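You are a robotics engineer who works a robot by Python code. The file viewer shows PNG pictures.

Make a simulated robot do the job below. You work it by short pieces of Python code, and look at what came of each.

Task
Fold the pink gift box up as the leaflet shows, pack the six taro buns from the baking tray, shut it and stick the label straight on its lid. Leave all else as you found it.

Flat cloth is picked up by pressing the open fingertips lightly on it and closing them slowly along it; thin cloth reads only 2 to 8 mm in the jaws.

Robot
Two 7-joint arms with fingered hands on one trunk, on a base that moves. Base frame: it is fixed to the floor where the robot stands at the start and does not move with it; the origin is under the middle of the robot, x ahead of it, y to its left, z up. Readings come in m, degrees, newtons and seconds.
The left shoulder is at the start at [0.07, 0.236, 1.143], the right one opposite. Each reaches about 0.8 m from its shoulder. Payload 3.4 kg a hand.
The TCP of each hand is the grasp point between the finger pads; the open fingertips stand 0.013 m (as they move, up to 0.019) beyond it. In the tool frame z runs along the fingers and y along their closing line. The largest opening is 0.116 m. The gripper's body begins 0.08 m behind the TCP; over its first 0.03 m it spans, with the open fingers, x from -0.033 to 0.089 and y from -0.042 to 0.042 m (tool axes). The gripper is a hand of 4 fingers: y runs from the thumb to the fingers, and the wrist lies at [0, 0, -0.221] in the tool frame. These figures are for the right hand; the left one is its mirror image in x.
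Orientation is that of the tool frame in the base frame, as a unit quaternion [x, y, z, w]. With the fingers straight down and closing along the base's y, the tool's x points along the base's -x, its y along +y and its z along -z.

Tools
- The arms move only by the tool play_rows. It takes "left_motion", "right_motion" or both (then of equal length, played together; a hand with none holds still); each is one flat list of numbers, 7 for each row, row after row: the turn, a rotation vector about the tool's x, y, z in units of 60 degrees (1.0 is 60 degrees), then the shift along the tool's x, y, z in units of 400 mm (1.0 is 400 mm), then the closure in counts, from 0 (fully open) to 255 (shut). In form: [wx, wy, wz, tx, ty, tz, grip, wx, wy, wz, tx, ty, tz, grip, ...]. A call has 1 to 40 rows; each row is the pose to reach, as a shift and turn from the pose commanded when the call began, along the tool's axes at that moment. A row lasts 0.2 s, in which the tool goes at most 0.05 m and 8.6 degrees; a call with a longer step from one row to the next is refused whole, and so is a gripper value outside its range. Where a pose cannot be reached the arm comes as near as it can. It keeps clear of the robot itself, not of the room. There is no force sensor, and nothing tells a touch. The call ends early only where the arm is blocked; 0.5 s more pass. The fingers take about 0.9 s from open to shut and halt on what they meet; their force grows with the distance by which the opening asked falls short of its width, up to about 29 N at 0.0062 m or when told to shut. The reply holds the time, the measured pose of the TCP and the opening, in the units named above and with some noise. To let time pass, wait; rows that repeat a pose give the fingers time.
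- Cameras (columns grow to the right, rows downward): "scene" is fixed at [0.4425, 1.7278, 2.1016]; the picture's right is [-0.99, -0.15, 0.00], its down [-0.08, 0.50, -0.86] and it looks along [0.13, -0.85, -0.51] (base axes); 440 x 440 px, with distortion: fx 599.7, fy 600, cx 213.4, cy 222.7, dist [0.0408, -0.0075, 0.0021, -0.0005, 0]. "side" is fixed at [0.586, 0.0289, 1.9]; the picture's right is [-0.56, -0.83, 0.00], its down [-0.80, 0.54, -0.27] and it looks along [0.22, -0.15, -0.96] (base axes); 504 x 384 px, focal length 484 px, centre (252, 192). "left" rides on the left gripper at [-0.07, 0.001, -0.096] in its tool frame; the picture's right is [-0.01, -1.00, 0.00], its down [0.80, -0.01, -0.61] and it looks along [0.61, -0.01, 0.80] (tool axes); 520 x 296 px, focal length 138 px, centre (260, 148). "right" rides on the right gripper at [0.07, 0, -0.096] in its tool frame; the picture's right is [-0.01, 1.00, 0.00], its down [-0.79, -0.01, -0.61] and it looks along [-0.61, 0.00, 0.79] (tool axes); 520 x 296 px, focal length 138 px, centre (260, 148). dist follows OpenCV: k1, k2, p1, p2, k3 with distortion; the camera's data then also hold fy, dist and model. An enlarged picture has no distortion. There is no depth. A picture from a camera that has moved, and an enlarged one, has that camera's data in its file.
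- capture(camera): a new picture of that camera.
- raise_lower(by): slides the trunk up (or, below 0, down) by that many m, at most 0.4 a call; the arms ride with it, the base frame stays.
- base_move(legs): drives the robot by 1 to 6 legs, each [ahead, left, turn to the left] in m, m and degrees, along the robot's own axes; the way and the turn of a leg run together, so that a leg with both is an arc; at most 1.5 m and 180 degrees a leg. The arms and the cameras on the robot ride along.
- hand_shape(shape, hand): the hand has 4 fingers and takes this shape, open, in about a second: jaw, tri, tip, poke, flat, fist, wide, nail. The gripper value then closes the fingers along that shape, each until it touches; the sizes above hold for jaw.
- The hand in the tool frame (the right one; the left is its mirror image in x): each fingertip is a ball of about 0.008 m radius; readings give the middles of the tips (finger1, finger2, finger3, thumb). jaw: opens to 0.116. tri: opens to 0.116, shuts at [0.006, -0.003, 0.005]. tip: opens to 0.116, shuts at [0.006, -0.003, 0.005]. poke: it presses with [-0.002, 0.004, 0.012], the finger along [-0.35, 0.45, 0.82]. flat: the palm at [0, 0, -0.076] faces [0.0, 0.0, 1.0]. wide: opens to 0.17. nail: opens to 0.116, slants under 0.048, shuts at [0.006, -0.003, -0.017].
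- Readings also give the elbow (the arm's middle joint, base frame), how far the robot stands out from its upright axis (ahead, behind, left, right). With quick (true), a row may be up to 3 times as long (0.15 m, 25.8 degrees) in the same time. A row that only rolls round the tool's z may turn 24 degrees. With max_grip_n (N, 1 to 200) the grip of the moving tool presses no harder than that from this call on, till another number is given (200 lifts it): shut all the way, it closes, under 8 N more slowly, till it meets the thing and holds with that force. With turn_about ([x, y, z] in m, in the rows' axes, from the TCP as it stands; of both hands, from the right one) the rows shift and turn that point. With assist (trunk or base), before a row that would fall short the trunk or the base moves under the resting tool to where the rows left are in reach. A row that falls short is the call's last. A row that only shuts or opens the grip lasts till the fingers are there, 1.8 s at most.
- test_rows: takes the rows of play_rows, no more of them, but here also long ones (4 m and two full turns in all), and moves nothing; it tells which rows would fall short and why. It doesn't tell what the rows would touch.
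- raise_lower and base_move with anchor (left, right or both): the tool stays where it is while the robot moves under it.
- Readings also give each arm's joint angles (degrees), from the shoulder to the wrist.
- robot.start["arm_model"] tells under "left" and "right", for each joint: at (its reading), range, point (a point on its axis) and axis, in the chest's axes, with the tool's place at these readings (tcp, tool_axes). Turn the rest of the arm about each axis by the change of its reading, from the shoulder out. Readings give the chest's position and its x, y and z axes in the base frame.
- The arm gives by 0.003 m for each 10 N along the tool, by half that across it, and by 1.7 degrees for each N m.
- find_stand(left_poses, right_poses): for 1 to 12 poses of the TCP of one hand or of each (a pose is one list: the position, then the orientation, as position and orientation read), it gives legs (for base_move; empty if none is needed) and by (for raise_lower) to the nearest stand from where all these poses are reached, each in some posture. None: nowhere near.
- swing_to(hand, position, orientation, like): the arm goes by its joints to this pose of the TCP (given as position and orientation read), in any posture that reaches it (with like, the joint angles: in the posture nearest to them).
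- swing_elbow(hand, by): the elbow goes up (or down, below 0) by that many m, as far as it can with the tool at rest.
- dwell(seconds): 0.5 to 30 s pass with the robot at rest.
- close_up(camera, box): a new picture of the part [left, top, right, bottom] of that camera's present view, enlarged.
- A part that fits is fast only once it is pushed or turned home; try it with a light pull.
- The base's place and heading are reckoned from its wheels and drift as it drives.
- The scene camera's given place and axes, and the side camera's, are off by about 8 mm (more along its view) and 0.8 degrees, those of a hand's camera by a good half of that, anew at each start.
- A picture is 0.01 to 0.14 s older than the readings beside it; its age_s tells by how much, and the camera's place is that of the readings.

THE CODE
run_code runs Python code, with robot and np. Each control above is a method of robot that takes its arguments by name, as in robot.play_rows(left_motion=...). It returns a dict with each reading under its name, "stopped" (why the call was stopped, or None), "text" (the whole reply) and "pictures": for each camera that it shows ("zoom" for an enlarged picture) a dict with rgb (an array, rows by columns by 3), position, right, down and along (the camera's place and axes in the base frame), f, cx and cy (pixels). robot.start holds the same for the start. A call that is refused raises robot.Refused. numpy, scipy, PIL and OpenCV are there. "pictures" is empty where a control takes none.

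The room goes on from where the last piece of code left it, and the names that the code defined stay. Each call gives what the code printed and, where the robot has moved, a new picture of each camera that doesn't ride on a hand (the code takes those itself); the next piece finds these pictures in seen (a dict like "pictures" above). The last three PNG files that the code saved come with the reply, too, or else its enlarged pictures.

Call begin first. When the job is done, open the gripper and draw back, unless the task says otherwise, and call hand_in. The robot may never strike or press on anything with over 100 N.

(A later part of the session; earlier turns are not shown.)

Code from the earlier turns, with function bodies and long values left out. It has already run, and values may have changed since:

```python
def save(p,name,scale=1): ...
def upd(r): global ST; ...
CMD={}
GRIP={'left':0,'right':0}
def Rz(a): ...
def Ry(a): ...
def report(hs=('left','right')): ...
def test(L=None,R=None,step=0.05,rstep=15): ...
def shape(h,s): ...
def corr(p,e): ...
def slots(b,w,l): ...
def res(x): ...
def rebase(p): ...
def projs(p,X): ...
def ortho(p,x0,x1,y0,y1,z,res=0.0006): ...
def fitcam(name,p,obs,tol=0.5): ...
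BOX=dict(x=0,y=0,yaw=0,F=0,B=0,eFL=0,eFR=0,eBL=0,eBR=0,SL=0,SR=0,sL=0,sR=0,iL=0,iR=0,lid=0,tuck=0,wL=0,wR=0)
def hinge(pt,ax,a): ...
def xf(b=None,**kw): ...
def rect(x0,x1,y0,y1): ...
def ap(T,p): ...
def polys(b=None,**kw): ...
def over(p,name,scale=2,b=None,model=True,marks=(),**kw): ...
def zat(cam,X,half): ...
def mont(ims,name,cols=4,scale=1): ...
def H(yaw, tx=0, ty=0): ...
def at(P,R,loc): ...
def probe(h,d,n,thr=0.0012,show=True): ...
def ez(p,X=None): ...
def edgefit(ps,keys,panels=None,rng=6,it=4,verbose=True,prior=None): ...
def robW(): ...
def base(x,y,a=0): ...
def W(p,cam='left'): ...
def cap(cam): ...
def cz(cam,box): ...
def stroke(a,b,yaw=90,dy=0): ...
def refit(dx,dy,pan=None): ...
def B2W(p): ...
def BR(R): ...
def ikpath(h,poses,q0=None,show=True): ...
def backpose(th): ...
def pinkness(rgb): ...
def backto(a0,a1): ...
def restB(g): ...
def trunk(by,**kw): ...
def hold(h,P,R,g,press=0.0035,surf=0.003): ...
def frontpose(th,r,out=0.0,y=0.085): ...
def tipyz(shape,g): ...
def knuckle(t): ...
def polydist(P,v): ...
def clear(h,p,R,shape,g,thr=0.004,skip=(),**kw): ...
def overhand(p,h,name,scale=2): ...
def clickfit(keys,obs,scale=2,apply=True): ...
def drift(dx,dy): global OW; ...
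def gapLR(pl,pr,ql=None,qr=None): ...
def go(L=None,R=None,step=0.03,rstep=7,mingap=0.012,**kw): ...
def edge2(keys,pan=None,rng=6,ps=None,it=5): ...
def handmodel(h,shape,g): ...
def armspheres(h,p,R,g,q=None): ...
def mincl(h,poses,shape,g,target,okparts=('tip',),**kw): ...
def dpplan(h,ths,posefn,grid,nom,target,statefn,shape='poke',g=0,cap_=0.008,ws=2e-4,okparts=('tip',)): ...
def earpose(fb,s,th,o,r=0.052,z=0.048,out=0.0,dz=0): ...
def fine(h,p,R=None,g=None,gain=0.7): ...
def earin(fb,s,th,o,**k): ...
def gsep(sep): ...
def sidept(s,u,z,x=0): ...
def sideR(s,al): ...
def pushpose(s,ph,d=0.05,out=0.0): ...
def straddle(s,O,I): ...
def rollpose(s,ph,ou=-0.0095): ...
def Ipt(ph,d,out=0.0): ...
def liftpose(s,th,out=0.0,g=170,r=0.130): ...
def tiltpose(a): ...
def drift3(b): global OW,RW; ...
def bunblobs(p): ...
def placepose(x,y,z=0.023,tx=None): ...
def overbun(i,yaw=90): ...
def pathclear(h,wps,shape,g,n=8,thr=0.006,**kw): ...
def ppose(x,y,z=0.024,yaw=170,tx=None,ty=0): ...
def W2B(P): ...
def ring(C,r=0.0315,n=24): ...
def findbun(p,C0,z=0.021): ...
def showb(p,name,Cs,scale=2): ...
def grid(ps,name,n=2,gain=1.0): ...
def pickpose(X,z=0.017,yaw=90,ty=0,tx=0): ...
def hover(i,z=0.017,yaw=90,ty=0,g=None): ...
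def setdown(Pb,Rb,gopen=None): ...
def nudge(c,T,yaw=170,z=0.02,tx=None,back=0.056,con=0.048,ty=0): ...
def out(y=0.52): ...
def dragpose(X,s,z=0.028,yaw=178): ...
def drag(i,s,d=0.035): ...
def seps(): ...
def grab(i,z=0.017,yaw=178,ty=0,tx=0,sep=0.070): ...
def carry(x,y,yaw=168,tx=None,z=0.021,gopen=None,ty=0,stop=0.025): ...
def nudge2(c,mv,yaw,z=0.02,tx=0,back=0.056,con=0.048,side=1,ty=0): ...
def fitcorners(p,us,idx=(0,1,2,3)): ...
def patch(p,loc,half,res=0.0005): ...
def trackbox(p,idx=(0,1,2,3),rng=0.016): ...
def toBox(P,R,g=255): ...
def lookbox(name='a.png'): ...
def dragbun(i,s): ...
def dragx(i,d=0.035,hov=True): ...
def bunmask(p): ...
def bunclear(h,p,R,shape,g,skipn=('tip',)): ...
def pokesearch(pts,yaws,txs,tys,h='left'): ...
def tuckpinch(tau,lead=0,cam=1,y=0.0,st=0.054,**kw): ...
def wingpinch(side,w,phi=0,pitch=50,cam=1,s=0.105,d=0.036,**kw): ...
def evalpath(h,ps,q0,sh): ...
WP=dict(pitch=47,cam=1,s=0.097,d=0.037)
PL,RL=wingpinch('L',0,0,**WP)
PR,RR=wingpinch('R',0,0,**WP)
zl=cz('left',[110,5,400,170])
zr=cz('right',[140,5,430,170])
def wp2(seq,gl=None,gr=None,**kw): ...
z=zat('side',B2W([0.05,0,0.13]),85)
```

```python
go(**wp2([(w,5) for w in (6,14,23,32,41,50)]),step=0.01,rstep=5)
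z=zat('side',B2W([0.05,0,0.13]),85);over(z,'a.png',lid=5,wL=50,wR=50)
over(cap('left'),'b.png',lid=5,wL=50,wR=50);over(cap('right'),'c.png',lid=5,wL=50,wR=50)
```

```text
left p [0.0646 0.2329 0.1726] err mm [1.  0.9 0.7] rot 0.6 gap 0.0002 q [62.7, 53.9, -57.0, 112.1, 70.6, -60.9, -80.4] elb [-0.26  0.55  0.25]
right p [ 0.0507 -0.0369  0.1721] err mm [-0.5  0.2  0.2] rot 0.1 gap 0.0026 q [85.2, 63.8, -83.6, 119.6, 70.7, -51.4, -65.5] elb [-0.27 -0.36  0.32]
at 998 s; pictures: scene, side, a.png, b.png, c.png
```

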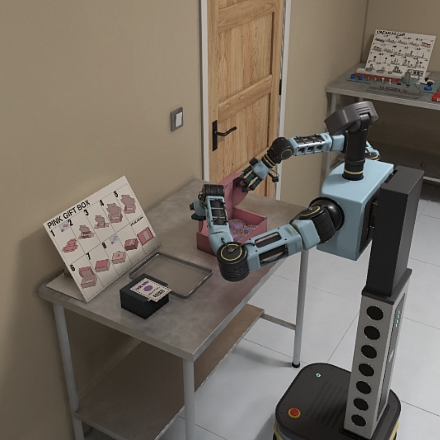

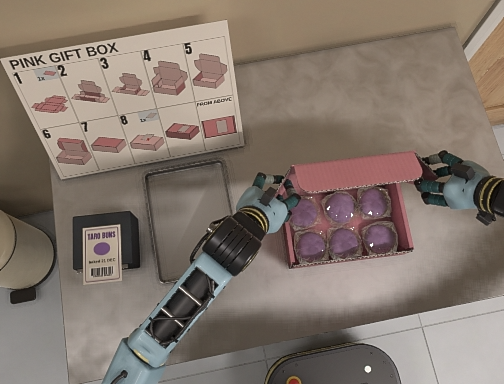

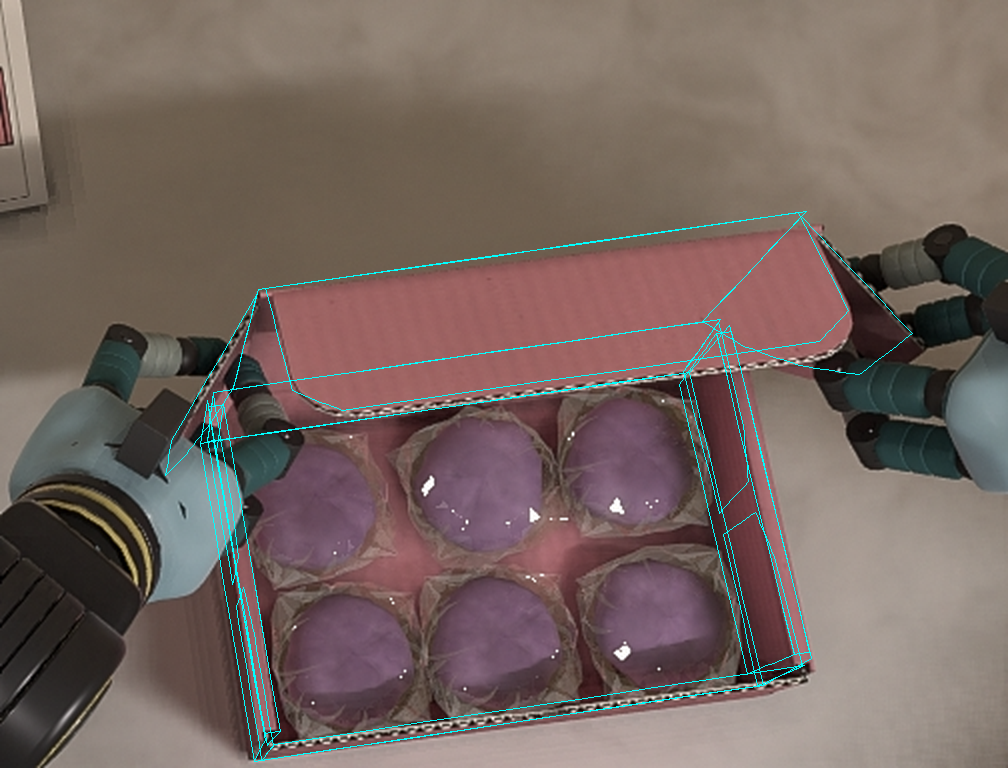

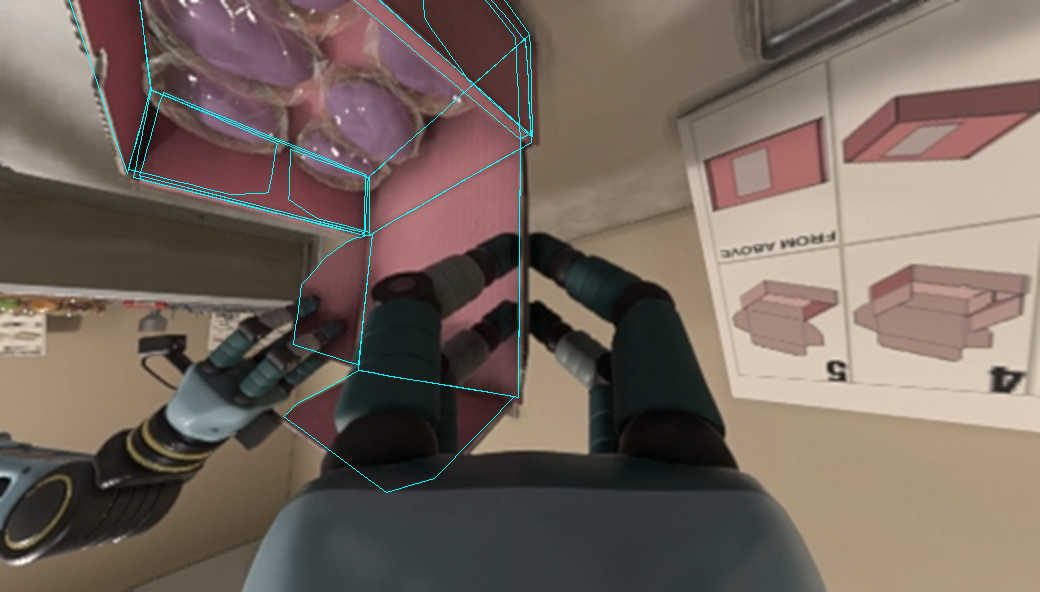

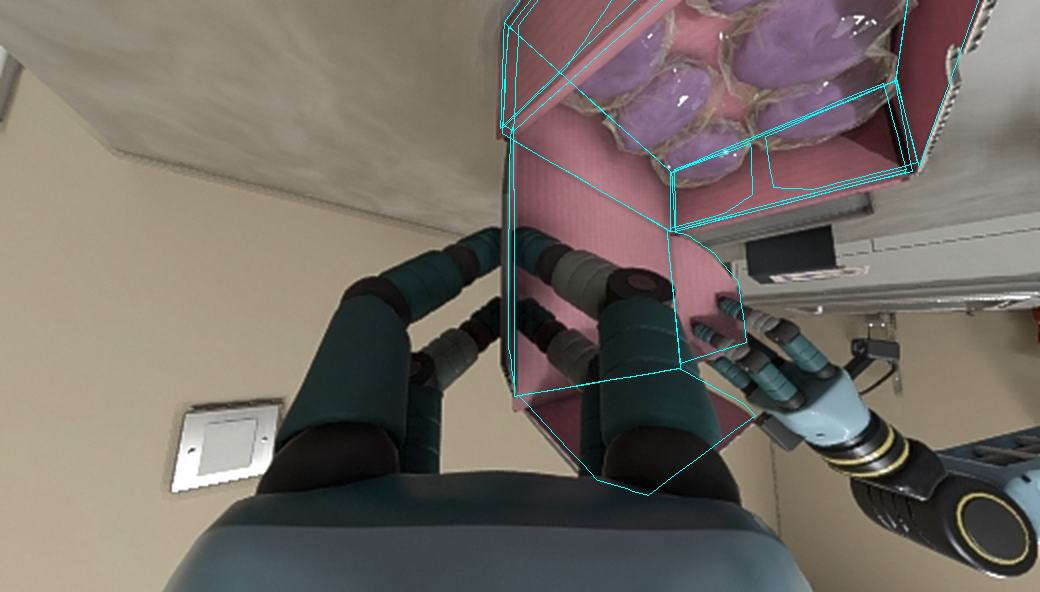

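```python
go(**wp2([(w,5) for w in (60,70,80,88,96)]),step=0.01,rstep=5)
z=zat('side',B2W([0.05,0,0.13]),85);over(z,'a.png',lid=5,wL=96,wR=96)
save(cap('left'),'b.png',2);save(cap('right'),'c.png',2)
```

```text
left p [0.0551 0.2032 0.1731] err mm [2.  0.7 1.5] rot 0.9 gap 0.0001 q [66.3, 33.2, -64.6, 116.9, 32.3, -96.2, -19.6] elb [-0.2   0.47  0.24]
right p [ 0.0435 -0.0057  0.1713] err mm [ 0.1  1.2 -0.3] rot 0.5 gap 0.0022 q [87.4, 38.5, -86.5, 120.0, 43.6, -92.6, -0.7] elb [-0.18 -0.28  0.31]
at 1001 s; pictures: scene, side, a.png, b.png, c.png
```

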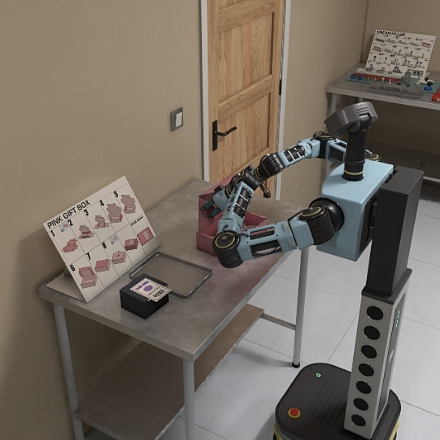

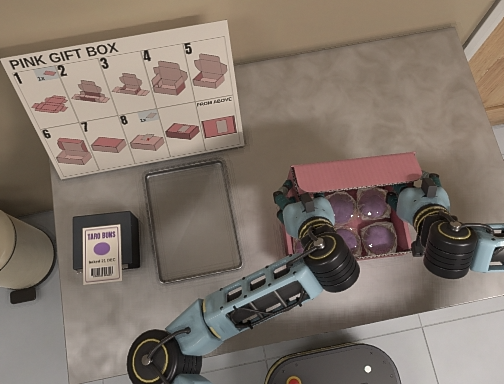

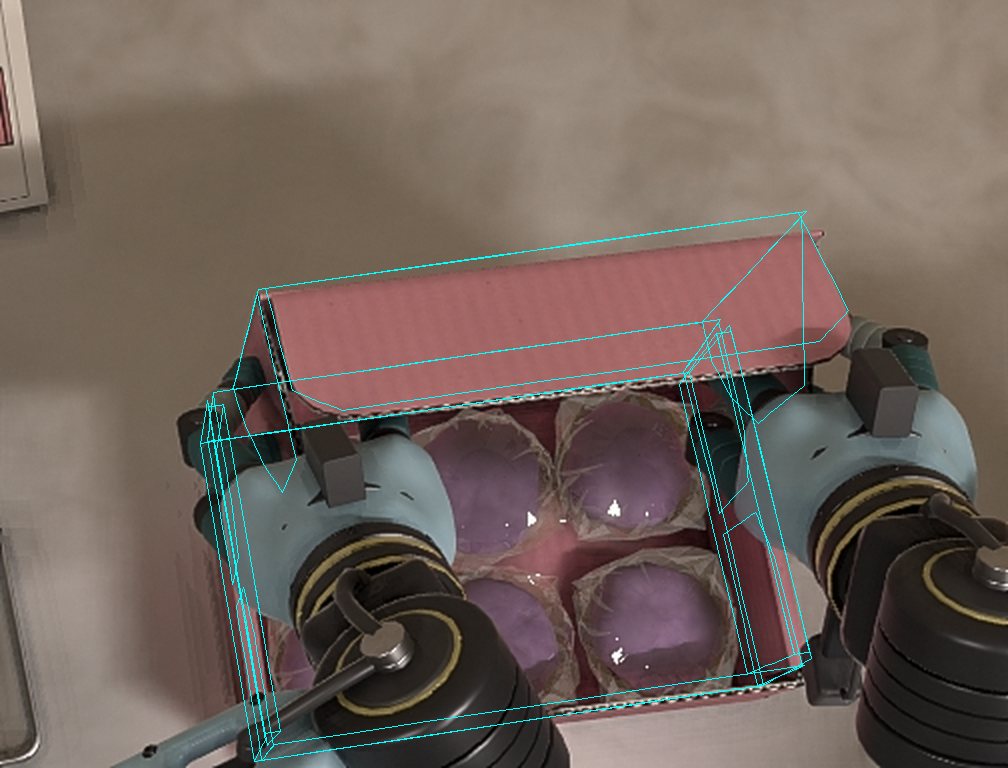

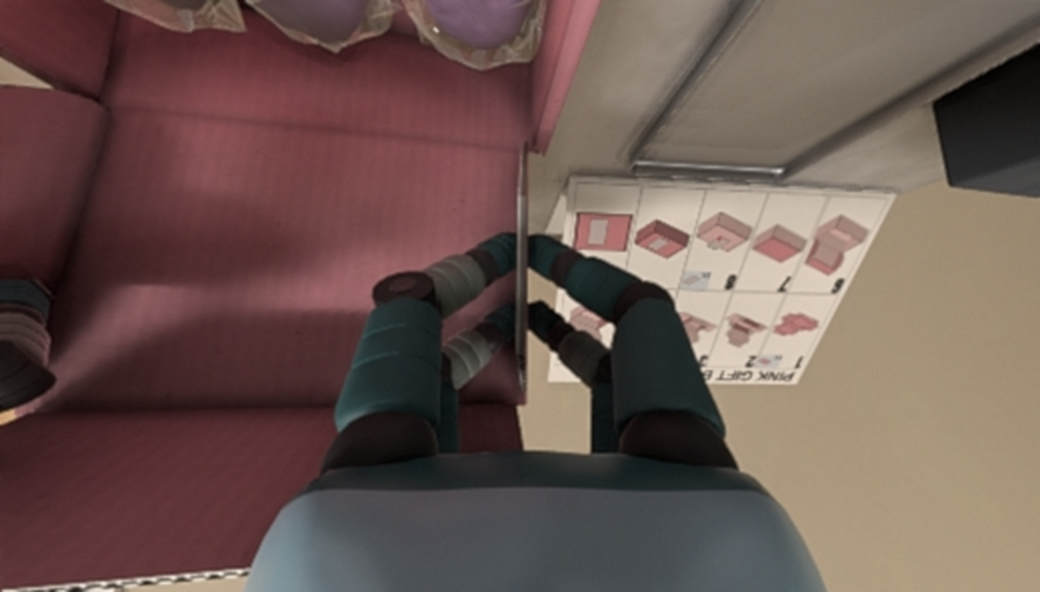

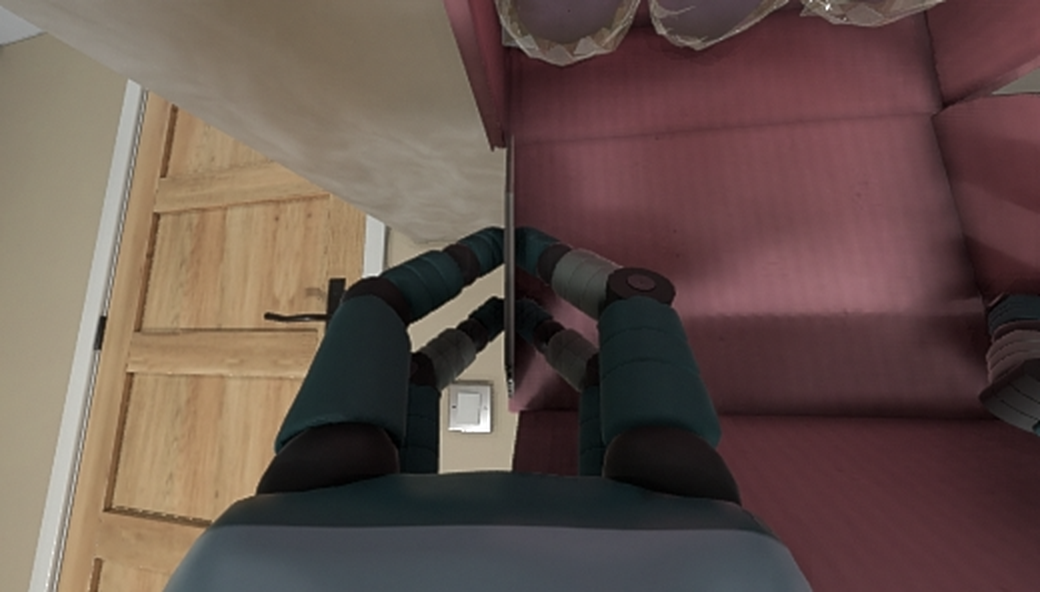

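```python
go(**wp2([(95,p) for p in (11,17,24,30)]),step=0.01,rstep=4)
a=cap('left');b=cap('right');grid([a,b],'a.png',gain=1.3)
for h,side in (('left','L'),('right','R')):
    for ph in (38,46,50): print(h,ph,{k:v for k,v in clear(h,*wingpinch(side,94,ph,**WP),'jaw',250,thr=0.016,wL=94,wR=94,lid=ph).items() if k[:2]!='w'+side})
go(**wp2([(94,p) for p in (36,41,46)]),step=0.01,rstep=4)
a=cap('left');b=cap('right');save(a,'b.png',2);save(b,'c.png',2)
```

```text
left p [0.0163 0.2056 0.1457] err mm [0.7 0.6 1.8] rot 1.2 gap 0.0002 q [55.5, 41.5, -80.6, 131.6, -8.6, -89.3, -3.4] elb [-0.24  0.5   0.2 ]
right p [ 0.0046 -0.006   0.1441] err mm [-1.2 -0.1  0.2] rot 0.8 gap 0.0022 q [79.5, 39.1, -103.9, 132.9, 1.9, -99.7, 16.5] elb [-0.19 -0.28  0.28]
left 38 {'lid:tip+': 13.1, 'lid:tip-': 14.7, 'tuck:body': 10.7, 'tuck:prox+': 7.5}
left 46 {'lid:tip+': 13.1, 'lid:tip-': 14.7, 'tuck:body': 10.7, 'tuck:prox+': 7.5, 'SL:mid-': 15.6, 'sL:mid-': 15.6}
left 50 {'F:prox-': 9.6, 'F:prox+': 7.9, 'lid:tip+': 13.1, 'lid:tip-': 14.7, 'tuck:body': 10.7, 'tuck:prox+': 7.5, 'eFL:mid-': 13.1, 'eFL:prox-': 12.4, 'eFL:tip-': 15.3, 'SL:mid-': 7.6, 'SL:prox-': 8.0, 'SL:tip-': 9.5, 'sL:mid-': 7.6, 'sL:prox-': 8.5, 'sL:tip-': 9.0, 'iL:mid-': 9.3, 'iL:prox-': 12.9, 'iL:tip-': 9.2}
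right 38 {'lid:tip+': 13.1, 'lid:tip-': 14.7, 'tuck:body': 10.7, 'tuck:prox+': 7.5}
right 46 {'lid:tip+': 13.1, 'lid:tip-': 14.7, 'tuck:body': 10.7, 'tuck:prox+': 7.5, 'SR:mid-': 15.6, 'sR:mid-': 15.6}
right 50 {'F:prox-': 9.6, 'F:prox+': 7.9, 'lid:tip+': 13.1, 'lid:tip-': 14.7, 'tuck:body': 10.7, 'tuck:prox+': 7.5, 'eFR:mid-': 13.1, 'eFR:prox-': 12.4, 'eFR:tip-': 15.3, 'SR:mid-': 7.6, 'SR:prox-': 8.0, 'SR:tip-': 9.5, 'sR:mid-': 7.6, 'sR:prox-': 8.5, 'sR:tip-': 9.0, 'iR:mid-': 9.3, 'iR:prox-': 12.9, 'iR:tip-': 9.2}
left p [-0.0009  0.2062  0.1209] err mm [ 0.  -0.2  2.2] rot 1.3 gap 0.0002 q [48.6, 42.4, -91.5, 127.8, -39.0, -86.6, 7.6] elb [-0.26  0.5   0.17]
right p [-0.0121 -0.0054  0.1196] err mm [-1.4  0.4  0.9] rot 0.9 gap 0.0024 q [75.1, 34.3, -118.0, 128.2, -23.8, -106.9, 24.8] elb [-0.19 -0.27  0.25]
at 1005 s; pictures: scene, side, a.png, b.png, c.png
```

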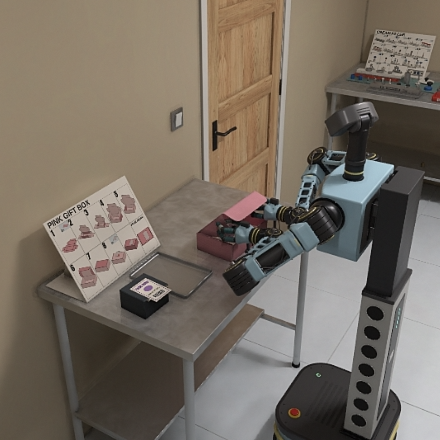

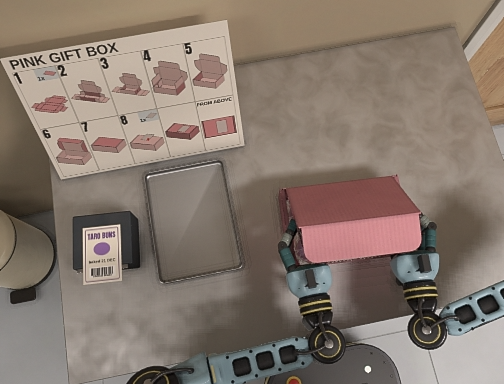

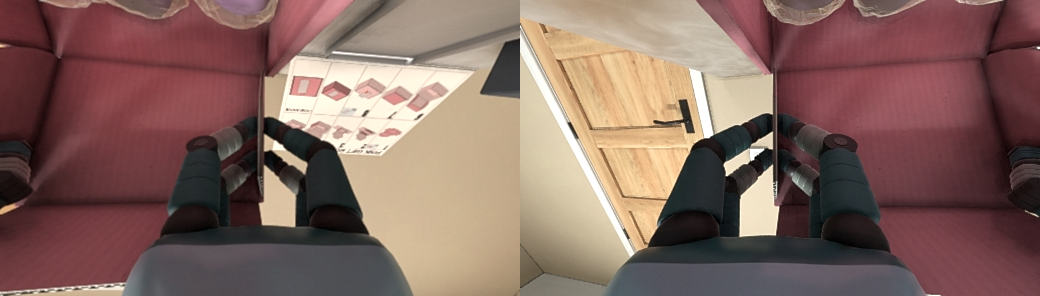

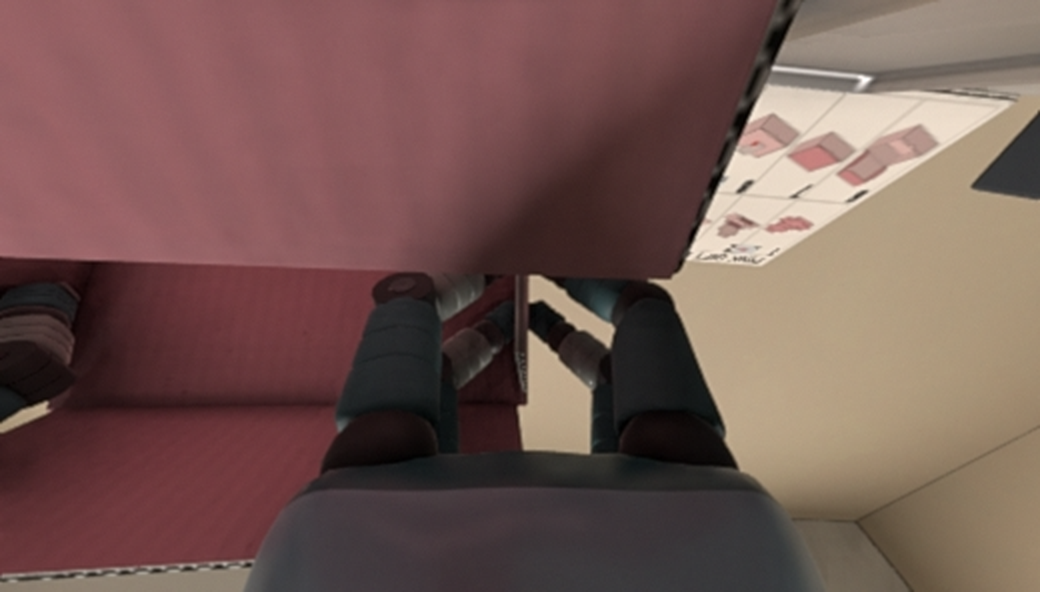

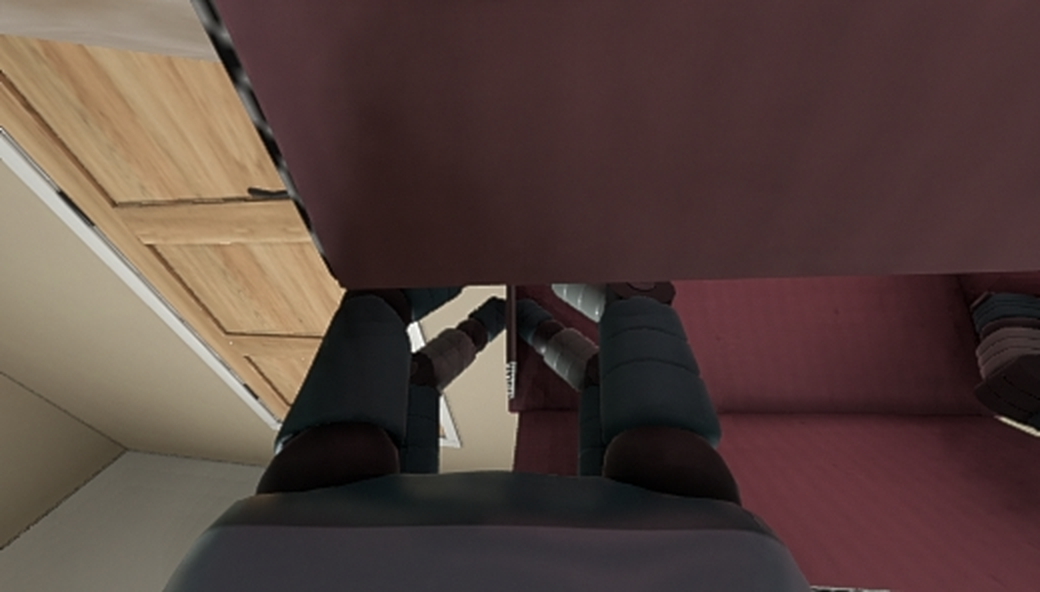

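```python
go(**wp2([(91,48)]),step=0.005,rstep=3,quiet=True)
SC=B2W([0.0,0,0.09])
z0=zat('scene',SC,45)
go(R=[(None,None,gsep(0.05))],quiet=True)
z1=zat('side',SC,75);over(z1,'a.png',lid=48,wL=90,wR=88)
go(L=[(None,None,gsep(0.05))],quiet=True);upd(robot.dwell(seconds=1))
z2=zat('side',SC,75);over(z2,'b.png',lid=48,wL=88,wR=88)
z3=zat('scene',SC,45);grid([z0,z3],'c.png',gain=1.3);report()
```

```text
left p [0.0007 0.2074 0.1158] err mm [ 3.1 -1.2  0.6] rot 0.4 gap 0.0352 q [49.4, 44.0, -94.4, 126.6, -42.0, -83.9, 8.1] elb [-0.27  0.51  0.18]
right p [-0.0132 -0.0076  0.1158] err mm [-0.8  0.2  0.6] rot 0.2 gap 0.0329 q [72.7, 36.4, -118.8, 127.9, -29.6, -104.3, 21.8] elb [-0.2  -0.27  0.24]
at 1011 s; pictures: scene, side, a.png, b.png, c.png
```

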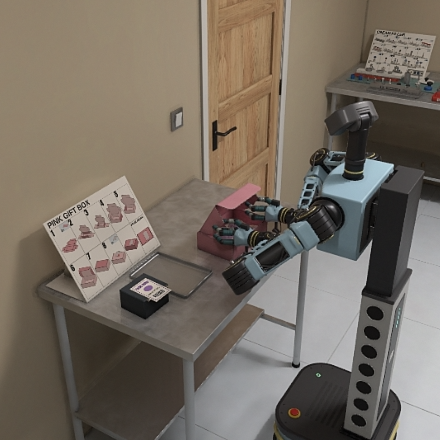

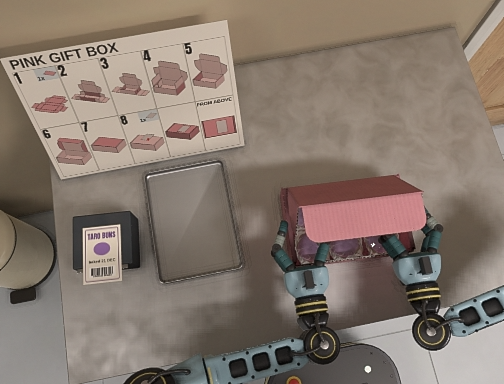

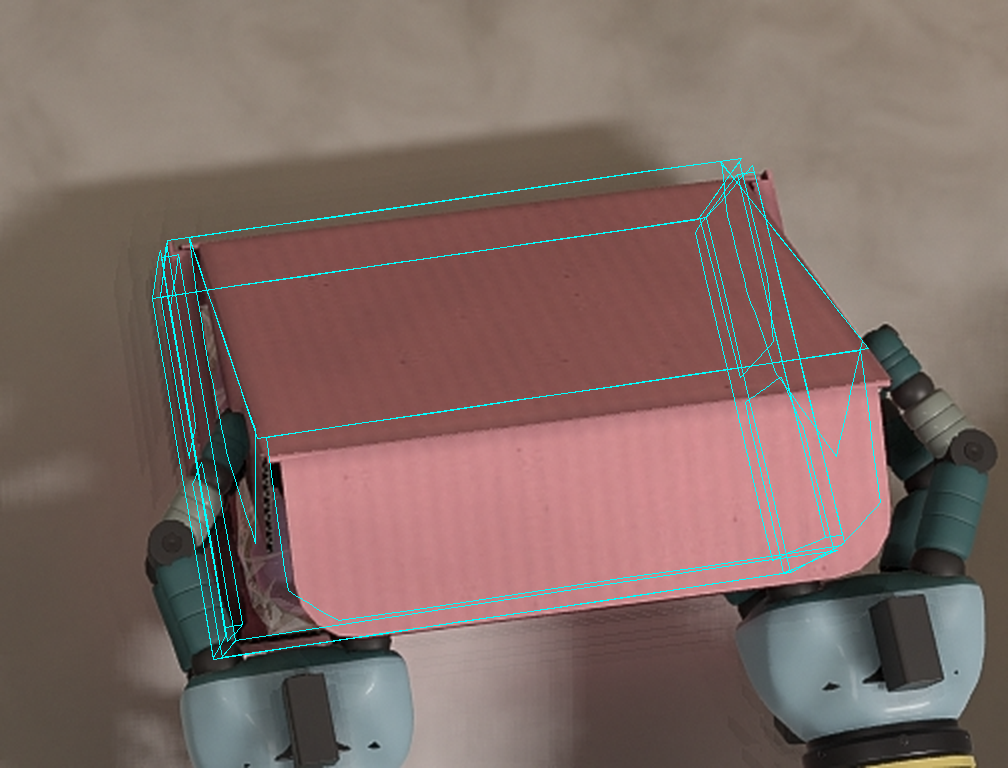

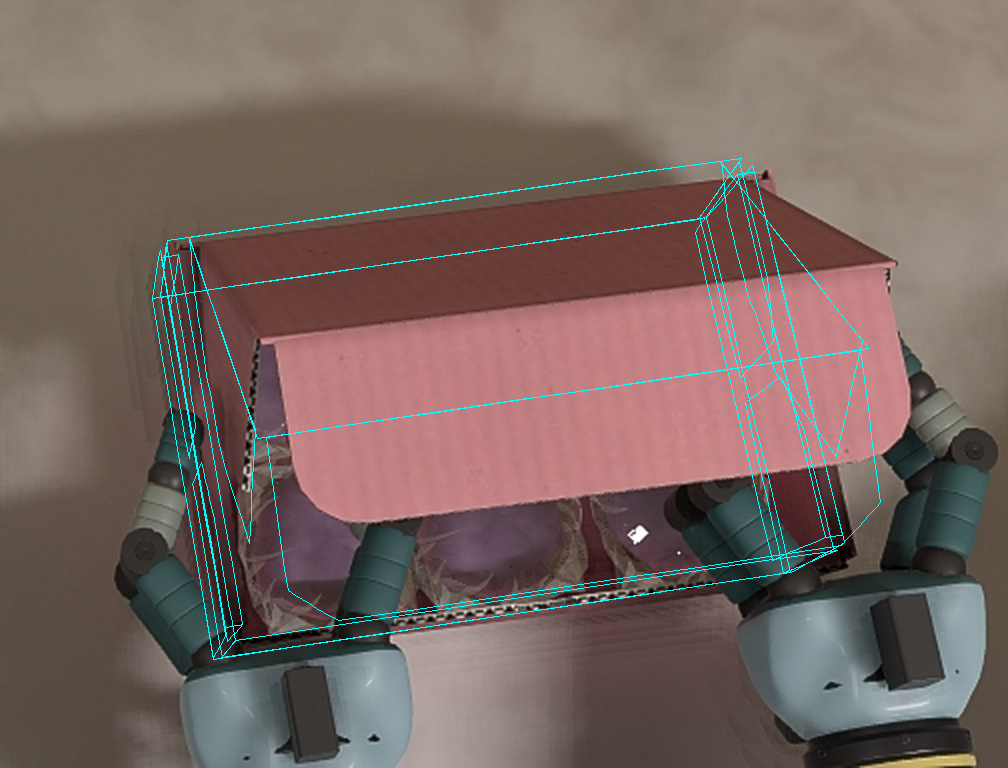

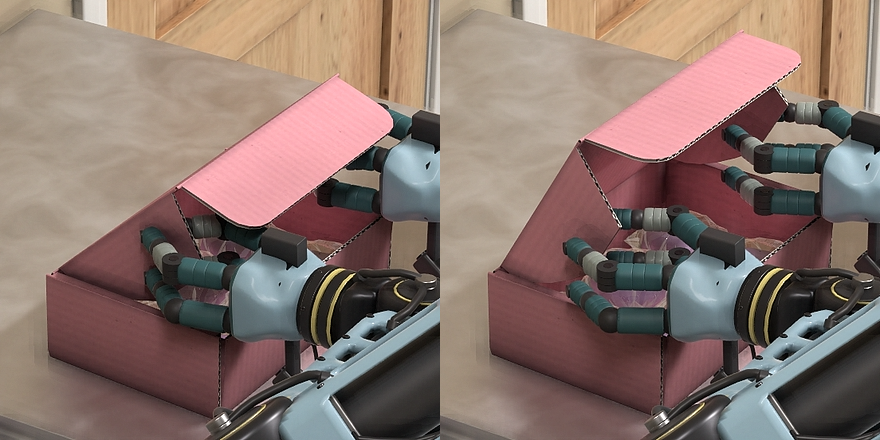

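```python
BOX.update(lid=30,wL=85,wR=85,x=BOX['x']-0.005,yaw=BOX['yaw']-1.2,y=BOX['y']-0.003)
za=zat('scene',B2W([0.02,0.11,0.10]),22);zb=zat('side',SC,75);zc=zat('scene',SC,50)
edgefit([zb,zc],['x','y','yaw','lid','tuck'],panels=['lid','tuck','SL','B'],rng=8,it=5)
save(za,'a.png',2);over(zb,'b.png')
grid([cap('left'),cap('right')],'c.png',n=1,gain=1.5)
```

```text
{'x': 0.0049, 'y': 0.0955, 'yaw': -4.0892, 'lid': 31.7944, 'tuck': 59.8472} n [137, 145] med 0.29
at 1011 s; pictures: a.png, b.png, c.png
```

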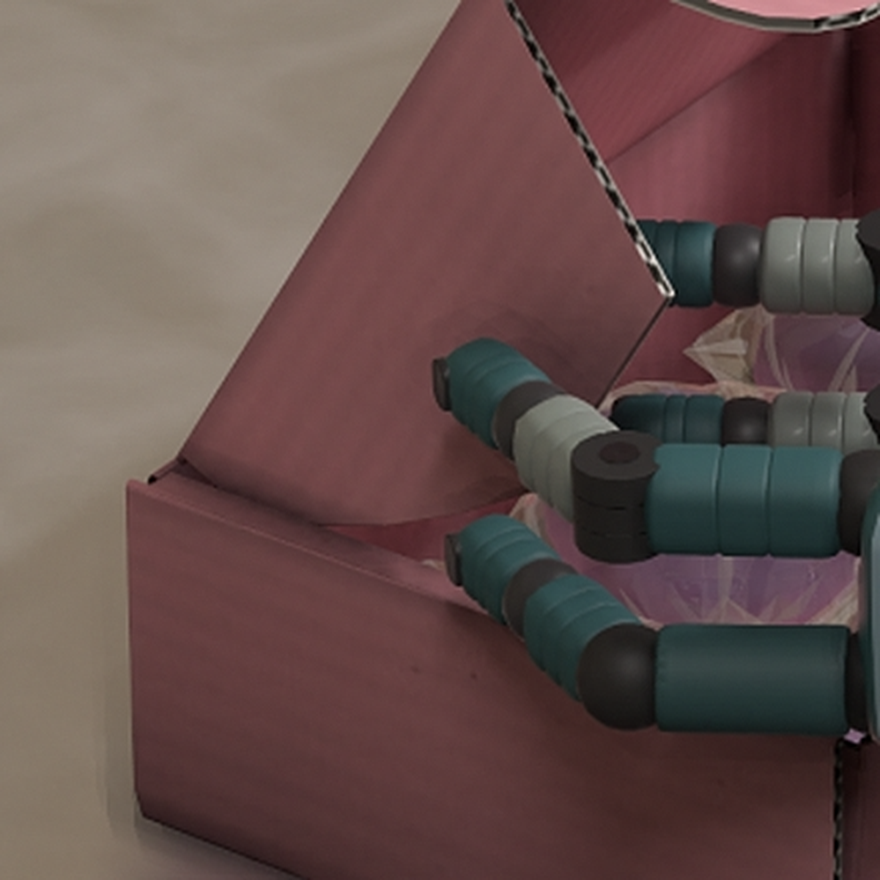

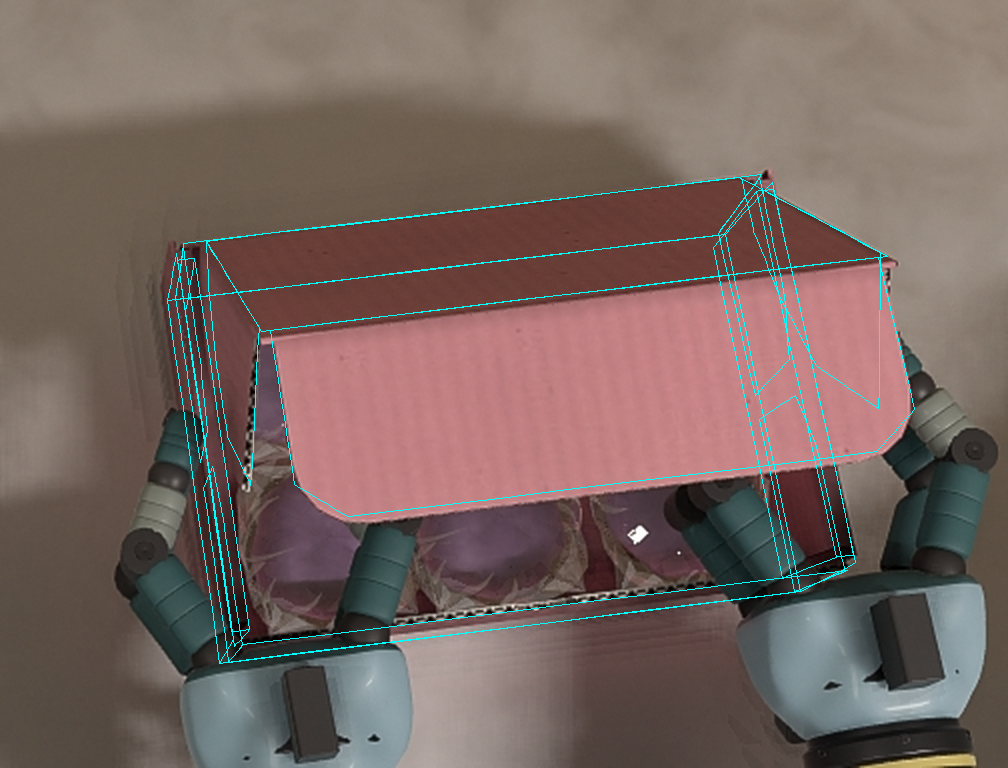

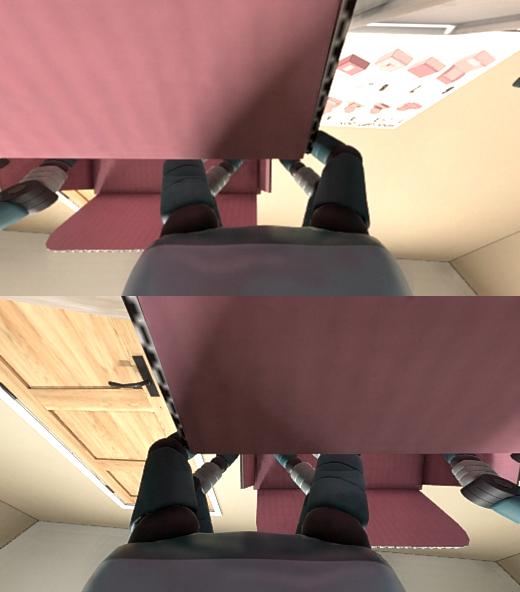

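```python
cl,Rl=CMD['left'];cr,Rr=CMD['right'];bk=Rz(BOX['yaw'])@np.array([-1,0,0.])
wl=[(cl+bk*0.05+[0,0,0.003],Rl),(cl+bk*0.06+[0,0.08,0.02],Rl),([-0.06,0.33,0.19],wingpinch('L',75,-15,**WP)[1])]
wr=[(cr+bk*0.05+[0,0,0.003],Rr),(cr+bk*0.06+[0,-0.08,0.02],Rr),([-0.07,-0.14,0.19],wingpinch('R',75,-15,**WP)[1])]
g=GRIP['left']
print(pathclear('left',wl,'jaw',g,thr=0.008),pathclear('right',wr,'jaw',g,thr=0.008))
_=ikpath('left',wl);_=ikpath('right',wr)
test(L=wl,R=wr)
```

```text
{} {'wR:tip-': 4.2}
[ 46.  46. -98. 134. -48. -90.   6.] 0.0 0.0 elb [-0.28  0.52  0.18]
[  48.   67. -102.  142.  -53.  -82.   16.] 0.002 1.9 elb [-0.34  0.58  0.23]
[  0. 142. -12. 142. -20.  -4.  58.] 0.011 12.7 elb [-0.4   0.51  0.54]
[  70.   35. -122.  134.  -34. -113.   19.] 0.0 0.0 elb [-0.2  -0.26  0.23]
[  86.   46. -142.  142.  -37. -113.   31.] 0.003 2.9 elb [-0.21 -0.31  0.29]
[ 155.  102. -145.  142. -105.   65.  120.] 0.016 19.1 elb [-0.41 -0.4   0.28]
left hand would fall short: row 5, 6, 7 (row 5: joint 4 at its end (1 is at the shoulder); short by 0.021 m and 12.0 degrees; the last pose is in reach with the trunk moved by -0.15 m; with assist the robot looks for a place from which the rows are in reach)
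right hand would fall short: row 4, 5, 6, 7 (row 4: joint 4 at its end (1 is at the shoulder); short by 0.007 m and 0.0 degrees; the last pose is in reach with the trunk moved by 0.15 m; with assist the robot looks for a place from which the rows are in reach)
left fingertips at the last pose, as now bent (base frame): [[0.682, -0.027, 1.031], [0.697, -0.043, 1.062], [0.731, -0.006, 1.065], [0.717, 0.01, 1.034]]
right fingertips at the last pose, as now bent (base frame): [[0.503, -0.413, 1.03], [0.523, -0.416, 1.062], [0.512, -0.464, 1.064], [0.491, -0.461, 1.033]]
at 1011 s; pictures: scene, side
```

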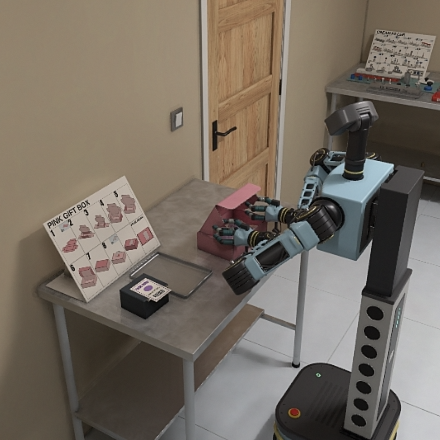

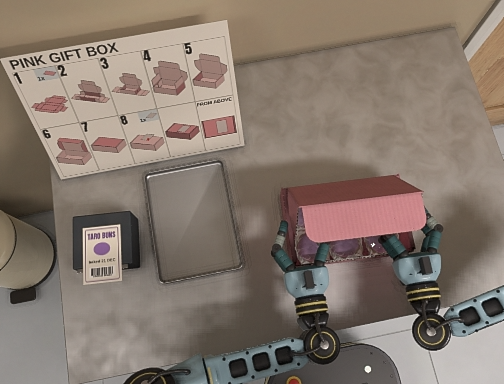

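```python
wl=[(cl+bk*0.054+[0,0,0.001],Rl),(cl+bk*0.058+[0,0.075,0.003],Rz(-30)@Rl),([-0.03,0.33,0.14],Rz(-45)@Ry(10)@Rl),([-0.02,0.35,0.20],wingpinch('L',40,-25,**WP)[1])]
wr=[(cr+bk*0.054+[0,0,0.001],Rr),(cr+bk*0.058+[0,-0.075,0.003],Rz(30)@Rr),([-0.045,-0.135,0.14],Rz(45)@Ry(10)@Rr),([-0.03,-0.15,0.20],wingpinch('R',40,-25,**WP)[1])]
print(pathclear('left',wl,'jaw',g,thr=0.008),pathclear('right',wr,'jaw',g,thr=0.008))
_=ikpath('left',wl);_=ikpath('right',wr)
r=test(L=wl,R=wr,step=0.03,rstep=7)
```

```text
{} {'wR:tip-': 4.1}
[ 46.  46. -99. 134. -49. -90.   6.] 0.0 0.0 elb [-0.28  0.52  0.18]
[ 50.  86. -98. 135. -82. -38.  51.] 0.0 0.0 elb [-0.4   0.61  0.29]
[  45.   94.  -75.  124. -151.  -19.  132.] 0.0 0.0 elb [-0.42  0.61  0.32]
[ -9. 103.   9. 121. -58.  41.  55.] 0.0 0.0 elb [-0.39  0.61  0.39]
[  68.   35. -121.  134.  -36. -113.   18.] 0.0 0.0 elb [-0.2  -0.27  0.22]
[  71.   86. -125.  139.  -75.  -49.   41.] 0.0 0.0 elb [-0.38 -0.4   0.3 ]
[  54.  101.  -88.  131. -128.  -19.  108.] 0.0 0.0 elb [-0.44 -0.41  0.34]
[ 73.  95. -68. 129. -78.  48.  75.] 0.0 0.0 elb [-0.41 -0.41  0.34]
every row is in reach
left fingertips at the last pose, as now bent (base frame): [[0.723, -0.007, 1.042], [0.727, -0.034, 1.069], [0.776, -0.023, 1.071], [0.772, 0.003, 1.046]]
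right fingertips at the last pose, as now bent (base frame): [[0.518, -0.444, 1.041], [0.542, -0.434, 1.069], [0.561, -0.479, 1.071], [0.537, -0.49, 1.044]]
at 1011 s; pictures: scene, side
```

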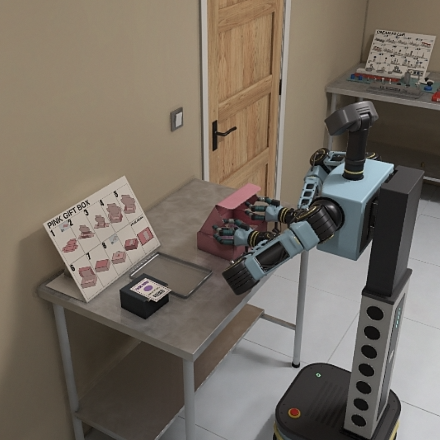

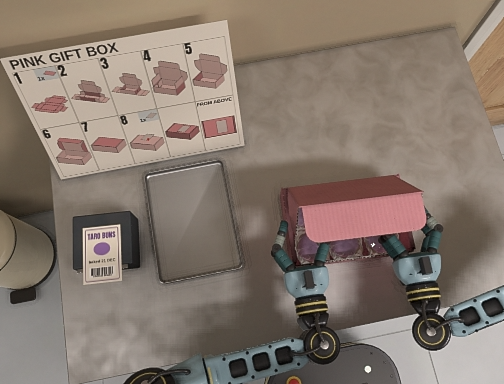

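```python
wl=[(cl+bk*0.054+[0,0,0.001],Rl),(cl+bk*0.058+[0,0.07,0.003],Rz(-20)@Ry(22)@Rl),([-0.035,0.32,0.14],Rz(-30)@Ry(48)@Rl),([-0.02,0.35,0.18],Rz(-40)@Ry(70)@Rl)]
wr=[(cr+bk*0.054+[0,0,0.001],Rr),(cr+bk*0.058+[0,-0.07,0.003],Rz(20)@Ry(22)@Rr),([-0.05,-0.125,0.14],Rz(30)@Ry(48)@Rr),([-0.03,-0.15,0.18],Rz(40)@Ry(70)@Rr)]
a,b=pathclear('left',wl,'jaw',g,thr=0.008),pathclear('right',wr,'jaw',g,thr=0.008);print(a,b)
_=ikpath('left',wl);_=ikpath('right',wr)
assert min(list(a.values())+list(b.values())+[9])>3
go(L=wl[:1],R=wr[:1],step=0.012,quiet=True)
go(L=wl[1:],R=wr[1:],step=0.02,rstep=6)
zb=zat('side',SC,75);zc=zat('scene',SC,50);over(zb,'a.png');over(zc,'b.png')
```

```text
{} {'wR:tip-': 4.1}
[ 46.  46. -99. 134. -49. -90.   6.] 0.0 0.0 elb [-0.28  0.52  0.18]
[ 58.  89. -93. 142. -26. -26.  11.] 0.01 8.5 elb [-0.4   0.61  0.31]
[ 75.  84. -78. 134.  73. -51. -66.] 0.0 0.0 elb [-0.37  0.61  0.32]
[ 87.  68. -74. 112.  94. -84. -86.] 0.0 0.0 elb [-0.3   0.58  0.33]
[  68.   35. -121.  134.  -36. -113.   18.] 0.0 0.0 elb [-0.2  -0.27  0.22]
[  98.   86. -145.  142.  -54.  -40.   31.] 0.016 15.1 elb [-0.38 -0.4   0.31]
[ 119.   91. -123.  141.   65.  -53.  -58.] 0.0 0.0 elb [-0.39 -0.41  0.32]
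[ 124.   73. -115.  120.   97.  -74.  -82.] 0.0 0.0 elb [-0.32 -0.38  0.38]
left hand would fall short: row 3, 4, 5, 6, 7, 8, 9, 10, 11, 12, 13, 14, 15 (row 3: joint 4 at its end (1 is at the shoulder); short by 0.014 m and 6.0 degrees; another posture of the arm reaches the last pose; with assist the robot looks for a place from which the rows are in reach)
right hand would fall short: row 3, 4, 5, 6, 7, 8, 9, 10, 11, 12, 13, 14, 15 (row 3: joint 4 at its end (1 is at the shoulder); short by 0.016 m and 7.0 degrees; another posture of the arm reaches the last pose; with assist the robot looks for a place from which the rows are in reach)
left fingertips at the last p
Traceback (most recent call last):
  File "code175", line 7, in <module>
    go(L=wl[1:],R=wr[1:],step=0.02,rstep=6)
    ~~^^^^^^^^^^^^^^^^^^^^^^^^^^^^^^^^^^^^^
  File "code65", line 14, in go
    return _go(L,R,step,rstep,**kw)
  File "code14", line 8, in go
    print(t['text'][:600]);raise RuntimeError('would fall short')
                           ^^^^^^^^^^^^^^^^^^^^^^^^^^^^^^^^^^^^^^
RuntimeError: would fall short
at 1012 s; pictures: scene, side
```

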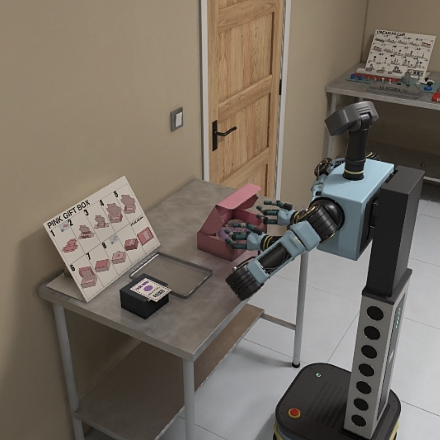

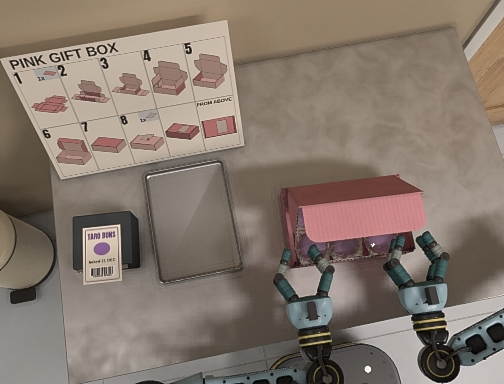

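```python
c1,c2=CMD['left'][0],CMD['right'][0]
def mk(v):
    wl=[(c1+[dx,dy,dz],Rz(-a)@Ry(b)@Rl) for dx,dy,dz,a,b in v];wr=[(c2+[dx,-dy,dz],Rz(a)@Ry(b)@Rr) for dx,dy,dz,a,b in v];return wl,wr
for v in ([(0.004,0,0,0,20),(0.008,0,-0.002,0,40),(0.008,0.0,0,0,55),(0.004,0.07,0,10,62),(0.035,0.13,0.03,30,70),(0.035,0.14,0.06,40,72)],):
    wl,wr=mk(v);print(pathclear('left',wl,'jaw',g,thr=0.008),pathclear('right',wr,'jaw',g,thr=0.008))
    _=ikpath('left',wl);_=ikpath('right',wr);r=test(L=wl,R=wr,step=0.03,rstep=7)
```

```text
{} {}
[ 50.  47. -87. 142. -16. -91.  -3.] 0.0 0.1 elb [-0.27  0.52  0.19]
[ 55.  45. -73. 140.  19. -94. -10.] 0.0 0.0 elb [-0.25  0.52  0.21]
[ 58.  42. -65. 133.  41. -99. -15.] 0.0 0.0 elb [-0.24  0.51  0.22]
[ 55.  60. -56. 133.  59. -87. -35.] 0.0 0.0 elb [-0.29  0.57  0.25]
[ 60.  63. -49. 116.  80. -89. -73.] 0.0 0.0 elb [-0.3   0.58  0.27]
[ 64.  61. -48. 111.  86. -96. -86.] 0.0 0.0 elb [-0.29  0.57  0.28]
[  64.   42. -101.  142.  -12. -105.    8.] 0.0 0.0 elb [-0.22 -0.29  0.22]
[  66.   43.  -85.  140.   21. -102.    1.] 0.0 0.0 elb [-0.22 -0.3   0.24]
[  68.   42.  -75.  134.   44. -102.   -6.] 0.0 0.0 elb [-0.21 -0.29  0.25]
[ 66.  62. -69. 137.  58. -89. -26.] 0.0 0.0 elb [-0.27 -0.36  0.28]
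[ 70.  69. -62. 123.  79. -86. -66.] 0.0 0.0 elb [-0.3  -0.38  0.3 ]
[ 73.  69. -59. 119.  86. -90. -80.] 0.0 0.0 elb [-0.3  -0.38  0.31]
every row is in reach
left fingertips at the last pose, as now bent (base frame): [[0.718, -0.005, 1.028], [0.734, -0.038, 1.038], [0.779, -0.016, 1.036], [0.763, 0.016, 1.026]]
right fingertips at the last pose, as now bent (base frame): [[0.515, -0.437, 1.025], [0.55, -0.428, 1.036], [0.563, -0.476, 1.038], [0.528, -0.486, 1.027]]
at 1012 s; pictures: scene, side
```

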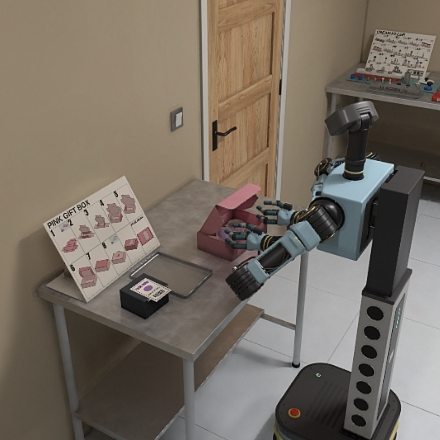

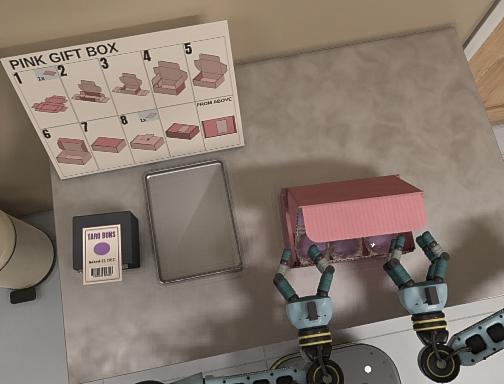

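```python
go(L=wl,R=wr,step=0.02,rstep=6)
zb=zat('side',SC,75);zc=zat('scene',SC,50)
edgefit([zb,zc],['x','y','yaw','lid','tuck'],panels=['lid','tuck','SL','SR','F','B'],rng=6,it=5)
over(zb,'a.png');over(zc,'b.png');grid([cap('left'),cap('right')],'c.png',n=1,gain=1.3)
```

```text
left p [-0.019   0.3515  0.1764] err mm [ 2.2 -1.   0.2] rot 0.1 gap 0.035 q [64.9, 62.5, -49.0, 111.6, 86.9, -94.7, -86.2] elb [-0.29  0.57  0.28]
right p [-0.0301 -0.1414  0.1766] err mm [1.1 2.5 0.4] rot 0.5 gap 0.0329 q [69.6, 67.9, -55.2, 119.7, 85.3, -92.2, -79.2] elb [-0.29 -0.38  0.3 ]
{'x': 0.0054, 'y': 0.0963, 'yaw': -3.8008, 'lid': 31.8865, 'tuck': 57.1941} n [191, 130] med 0.69
at 1017 s; pictures: scene, side, a.png, b.png, c.png
```

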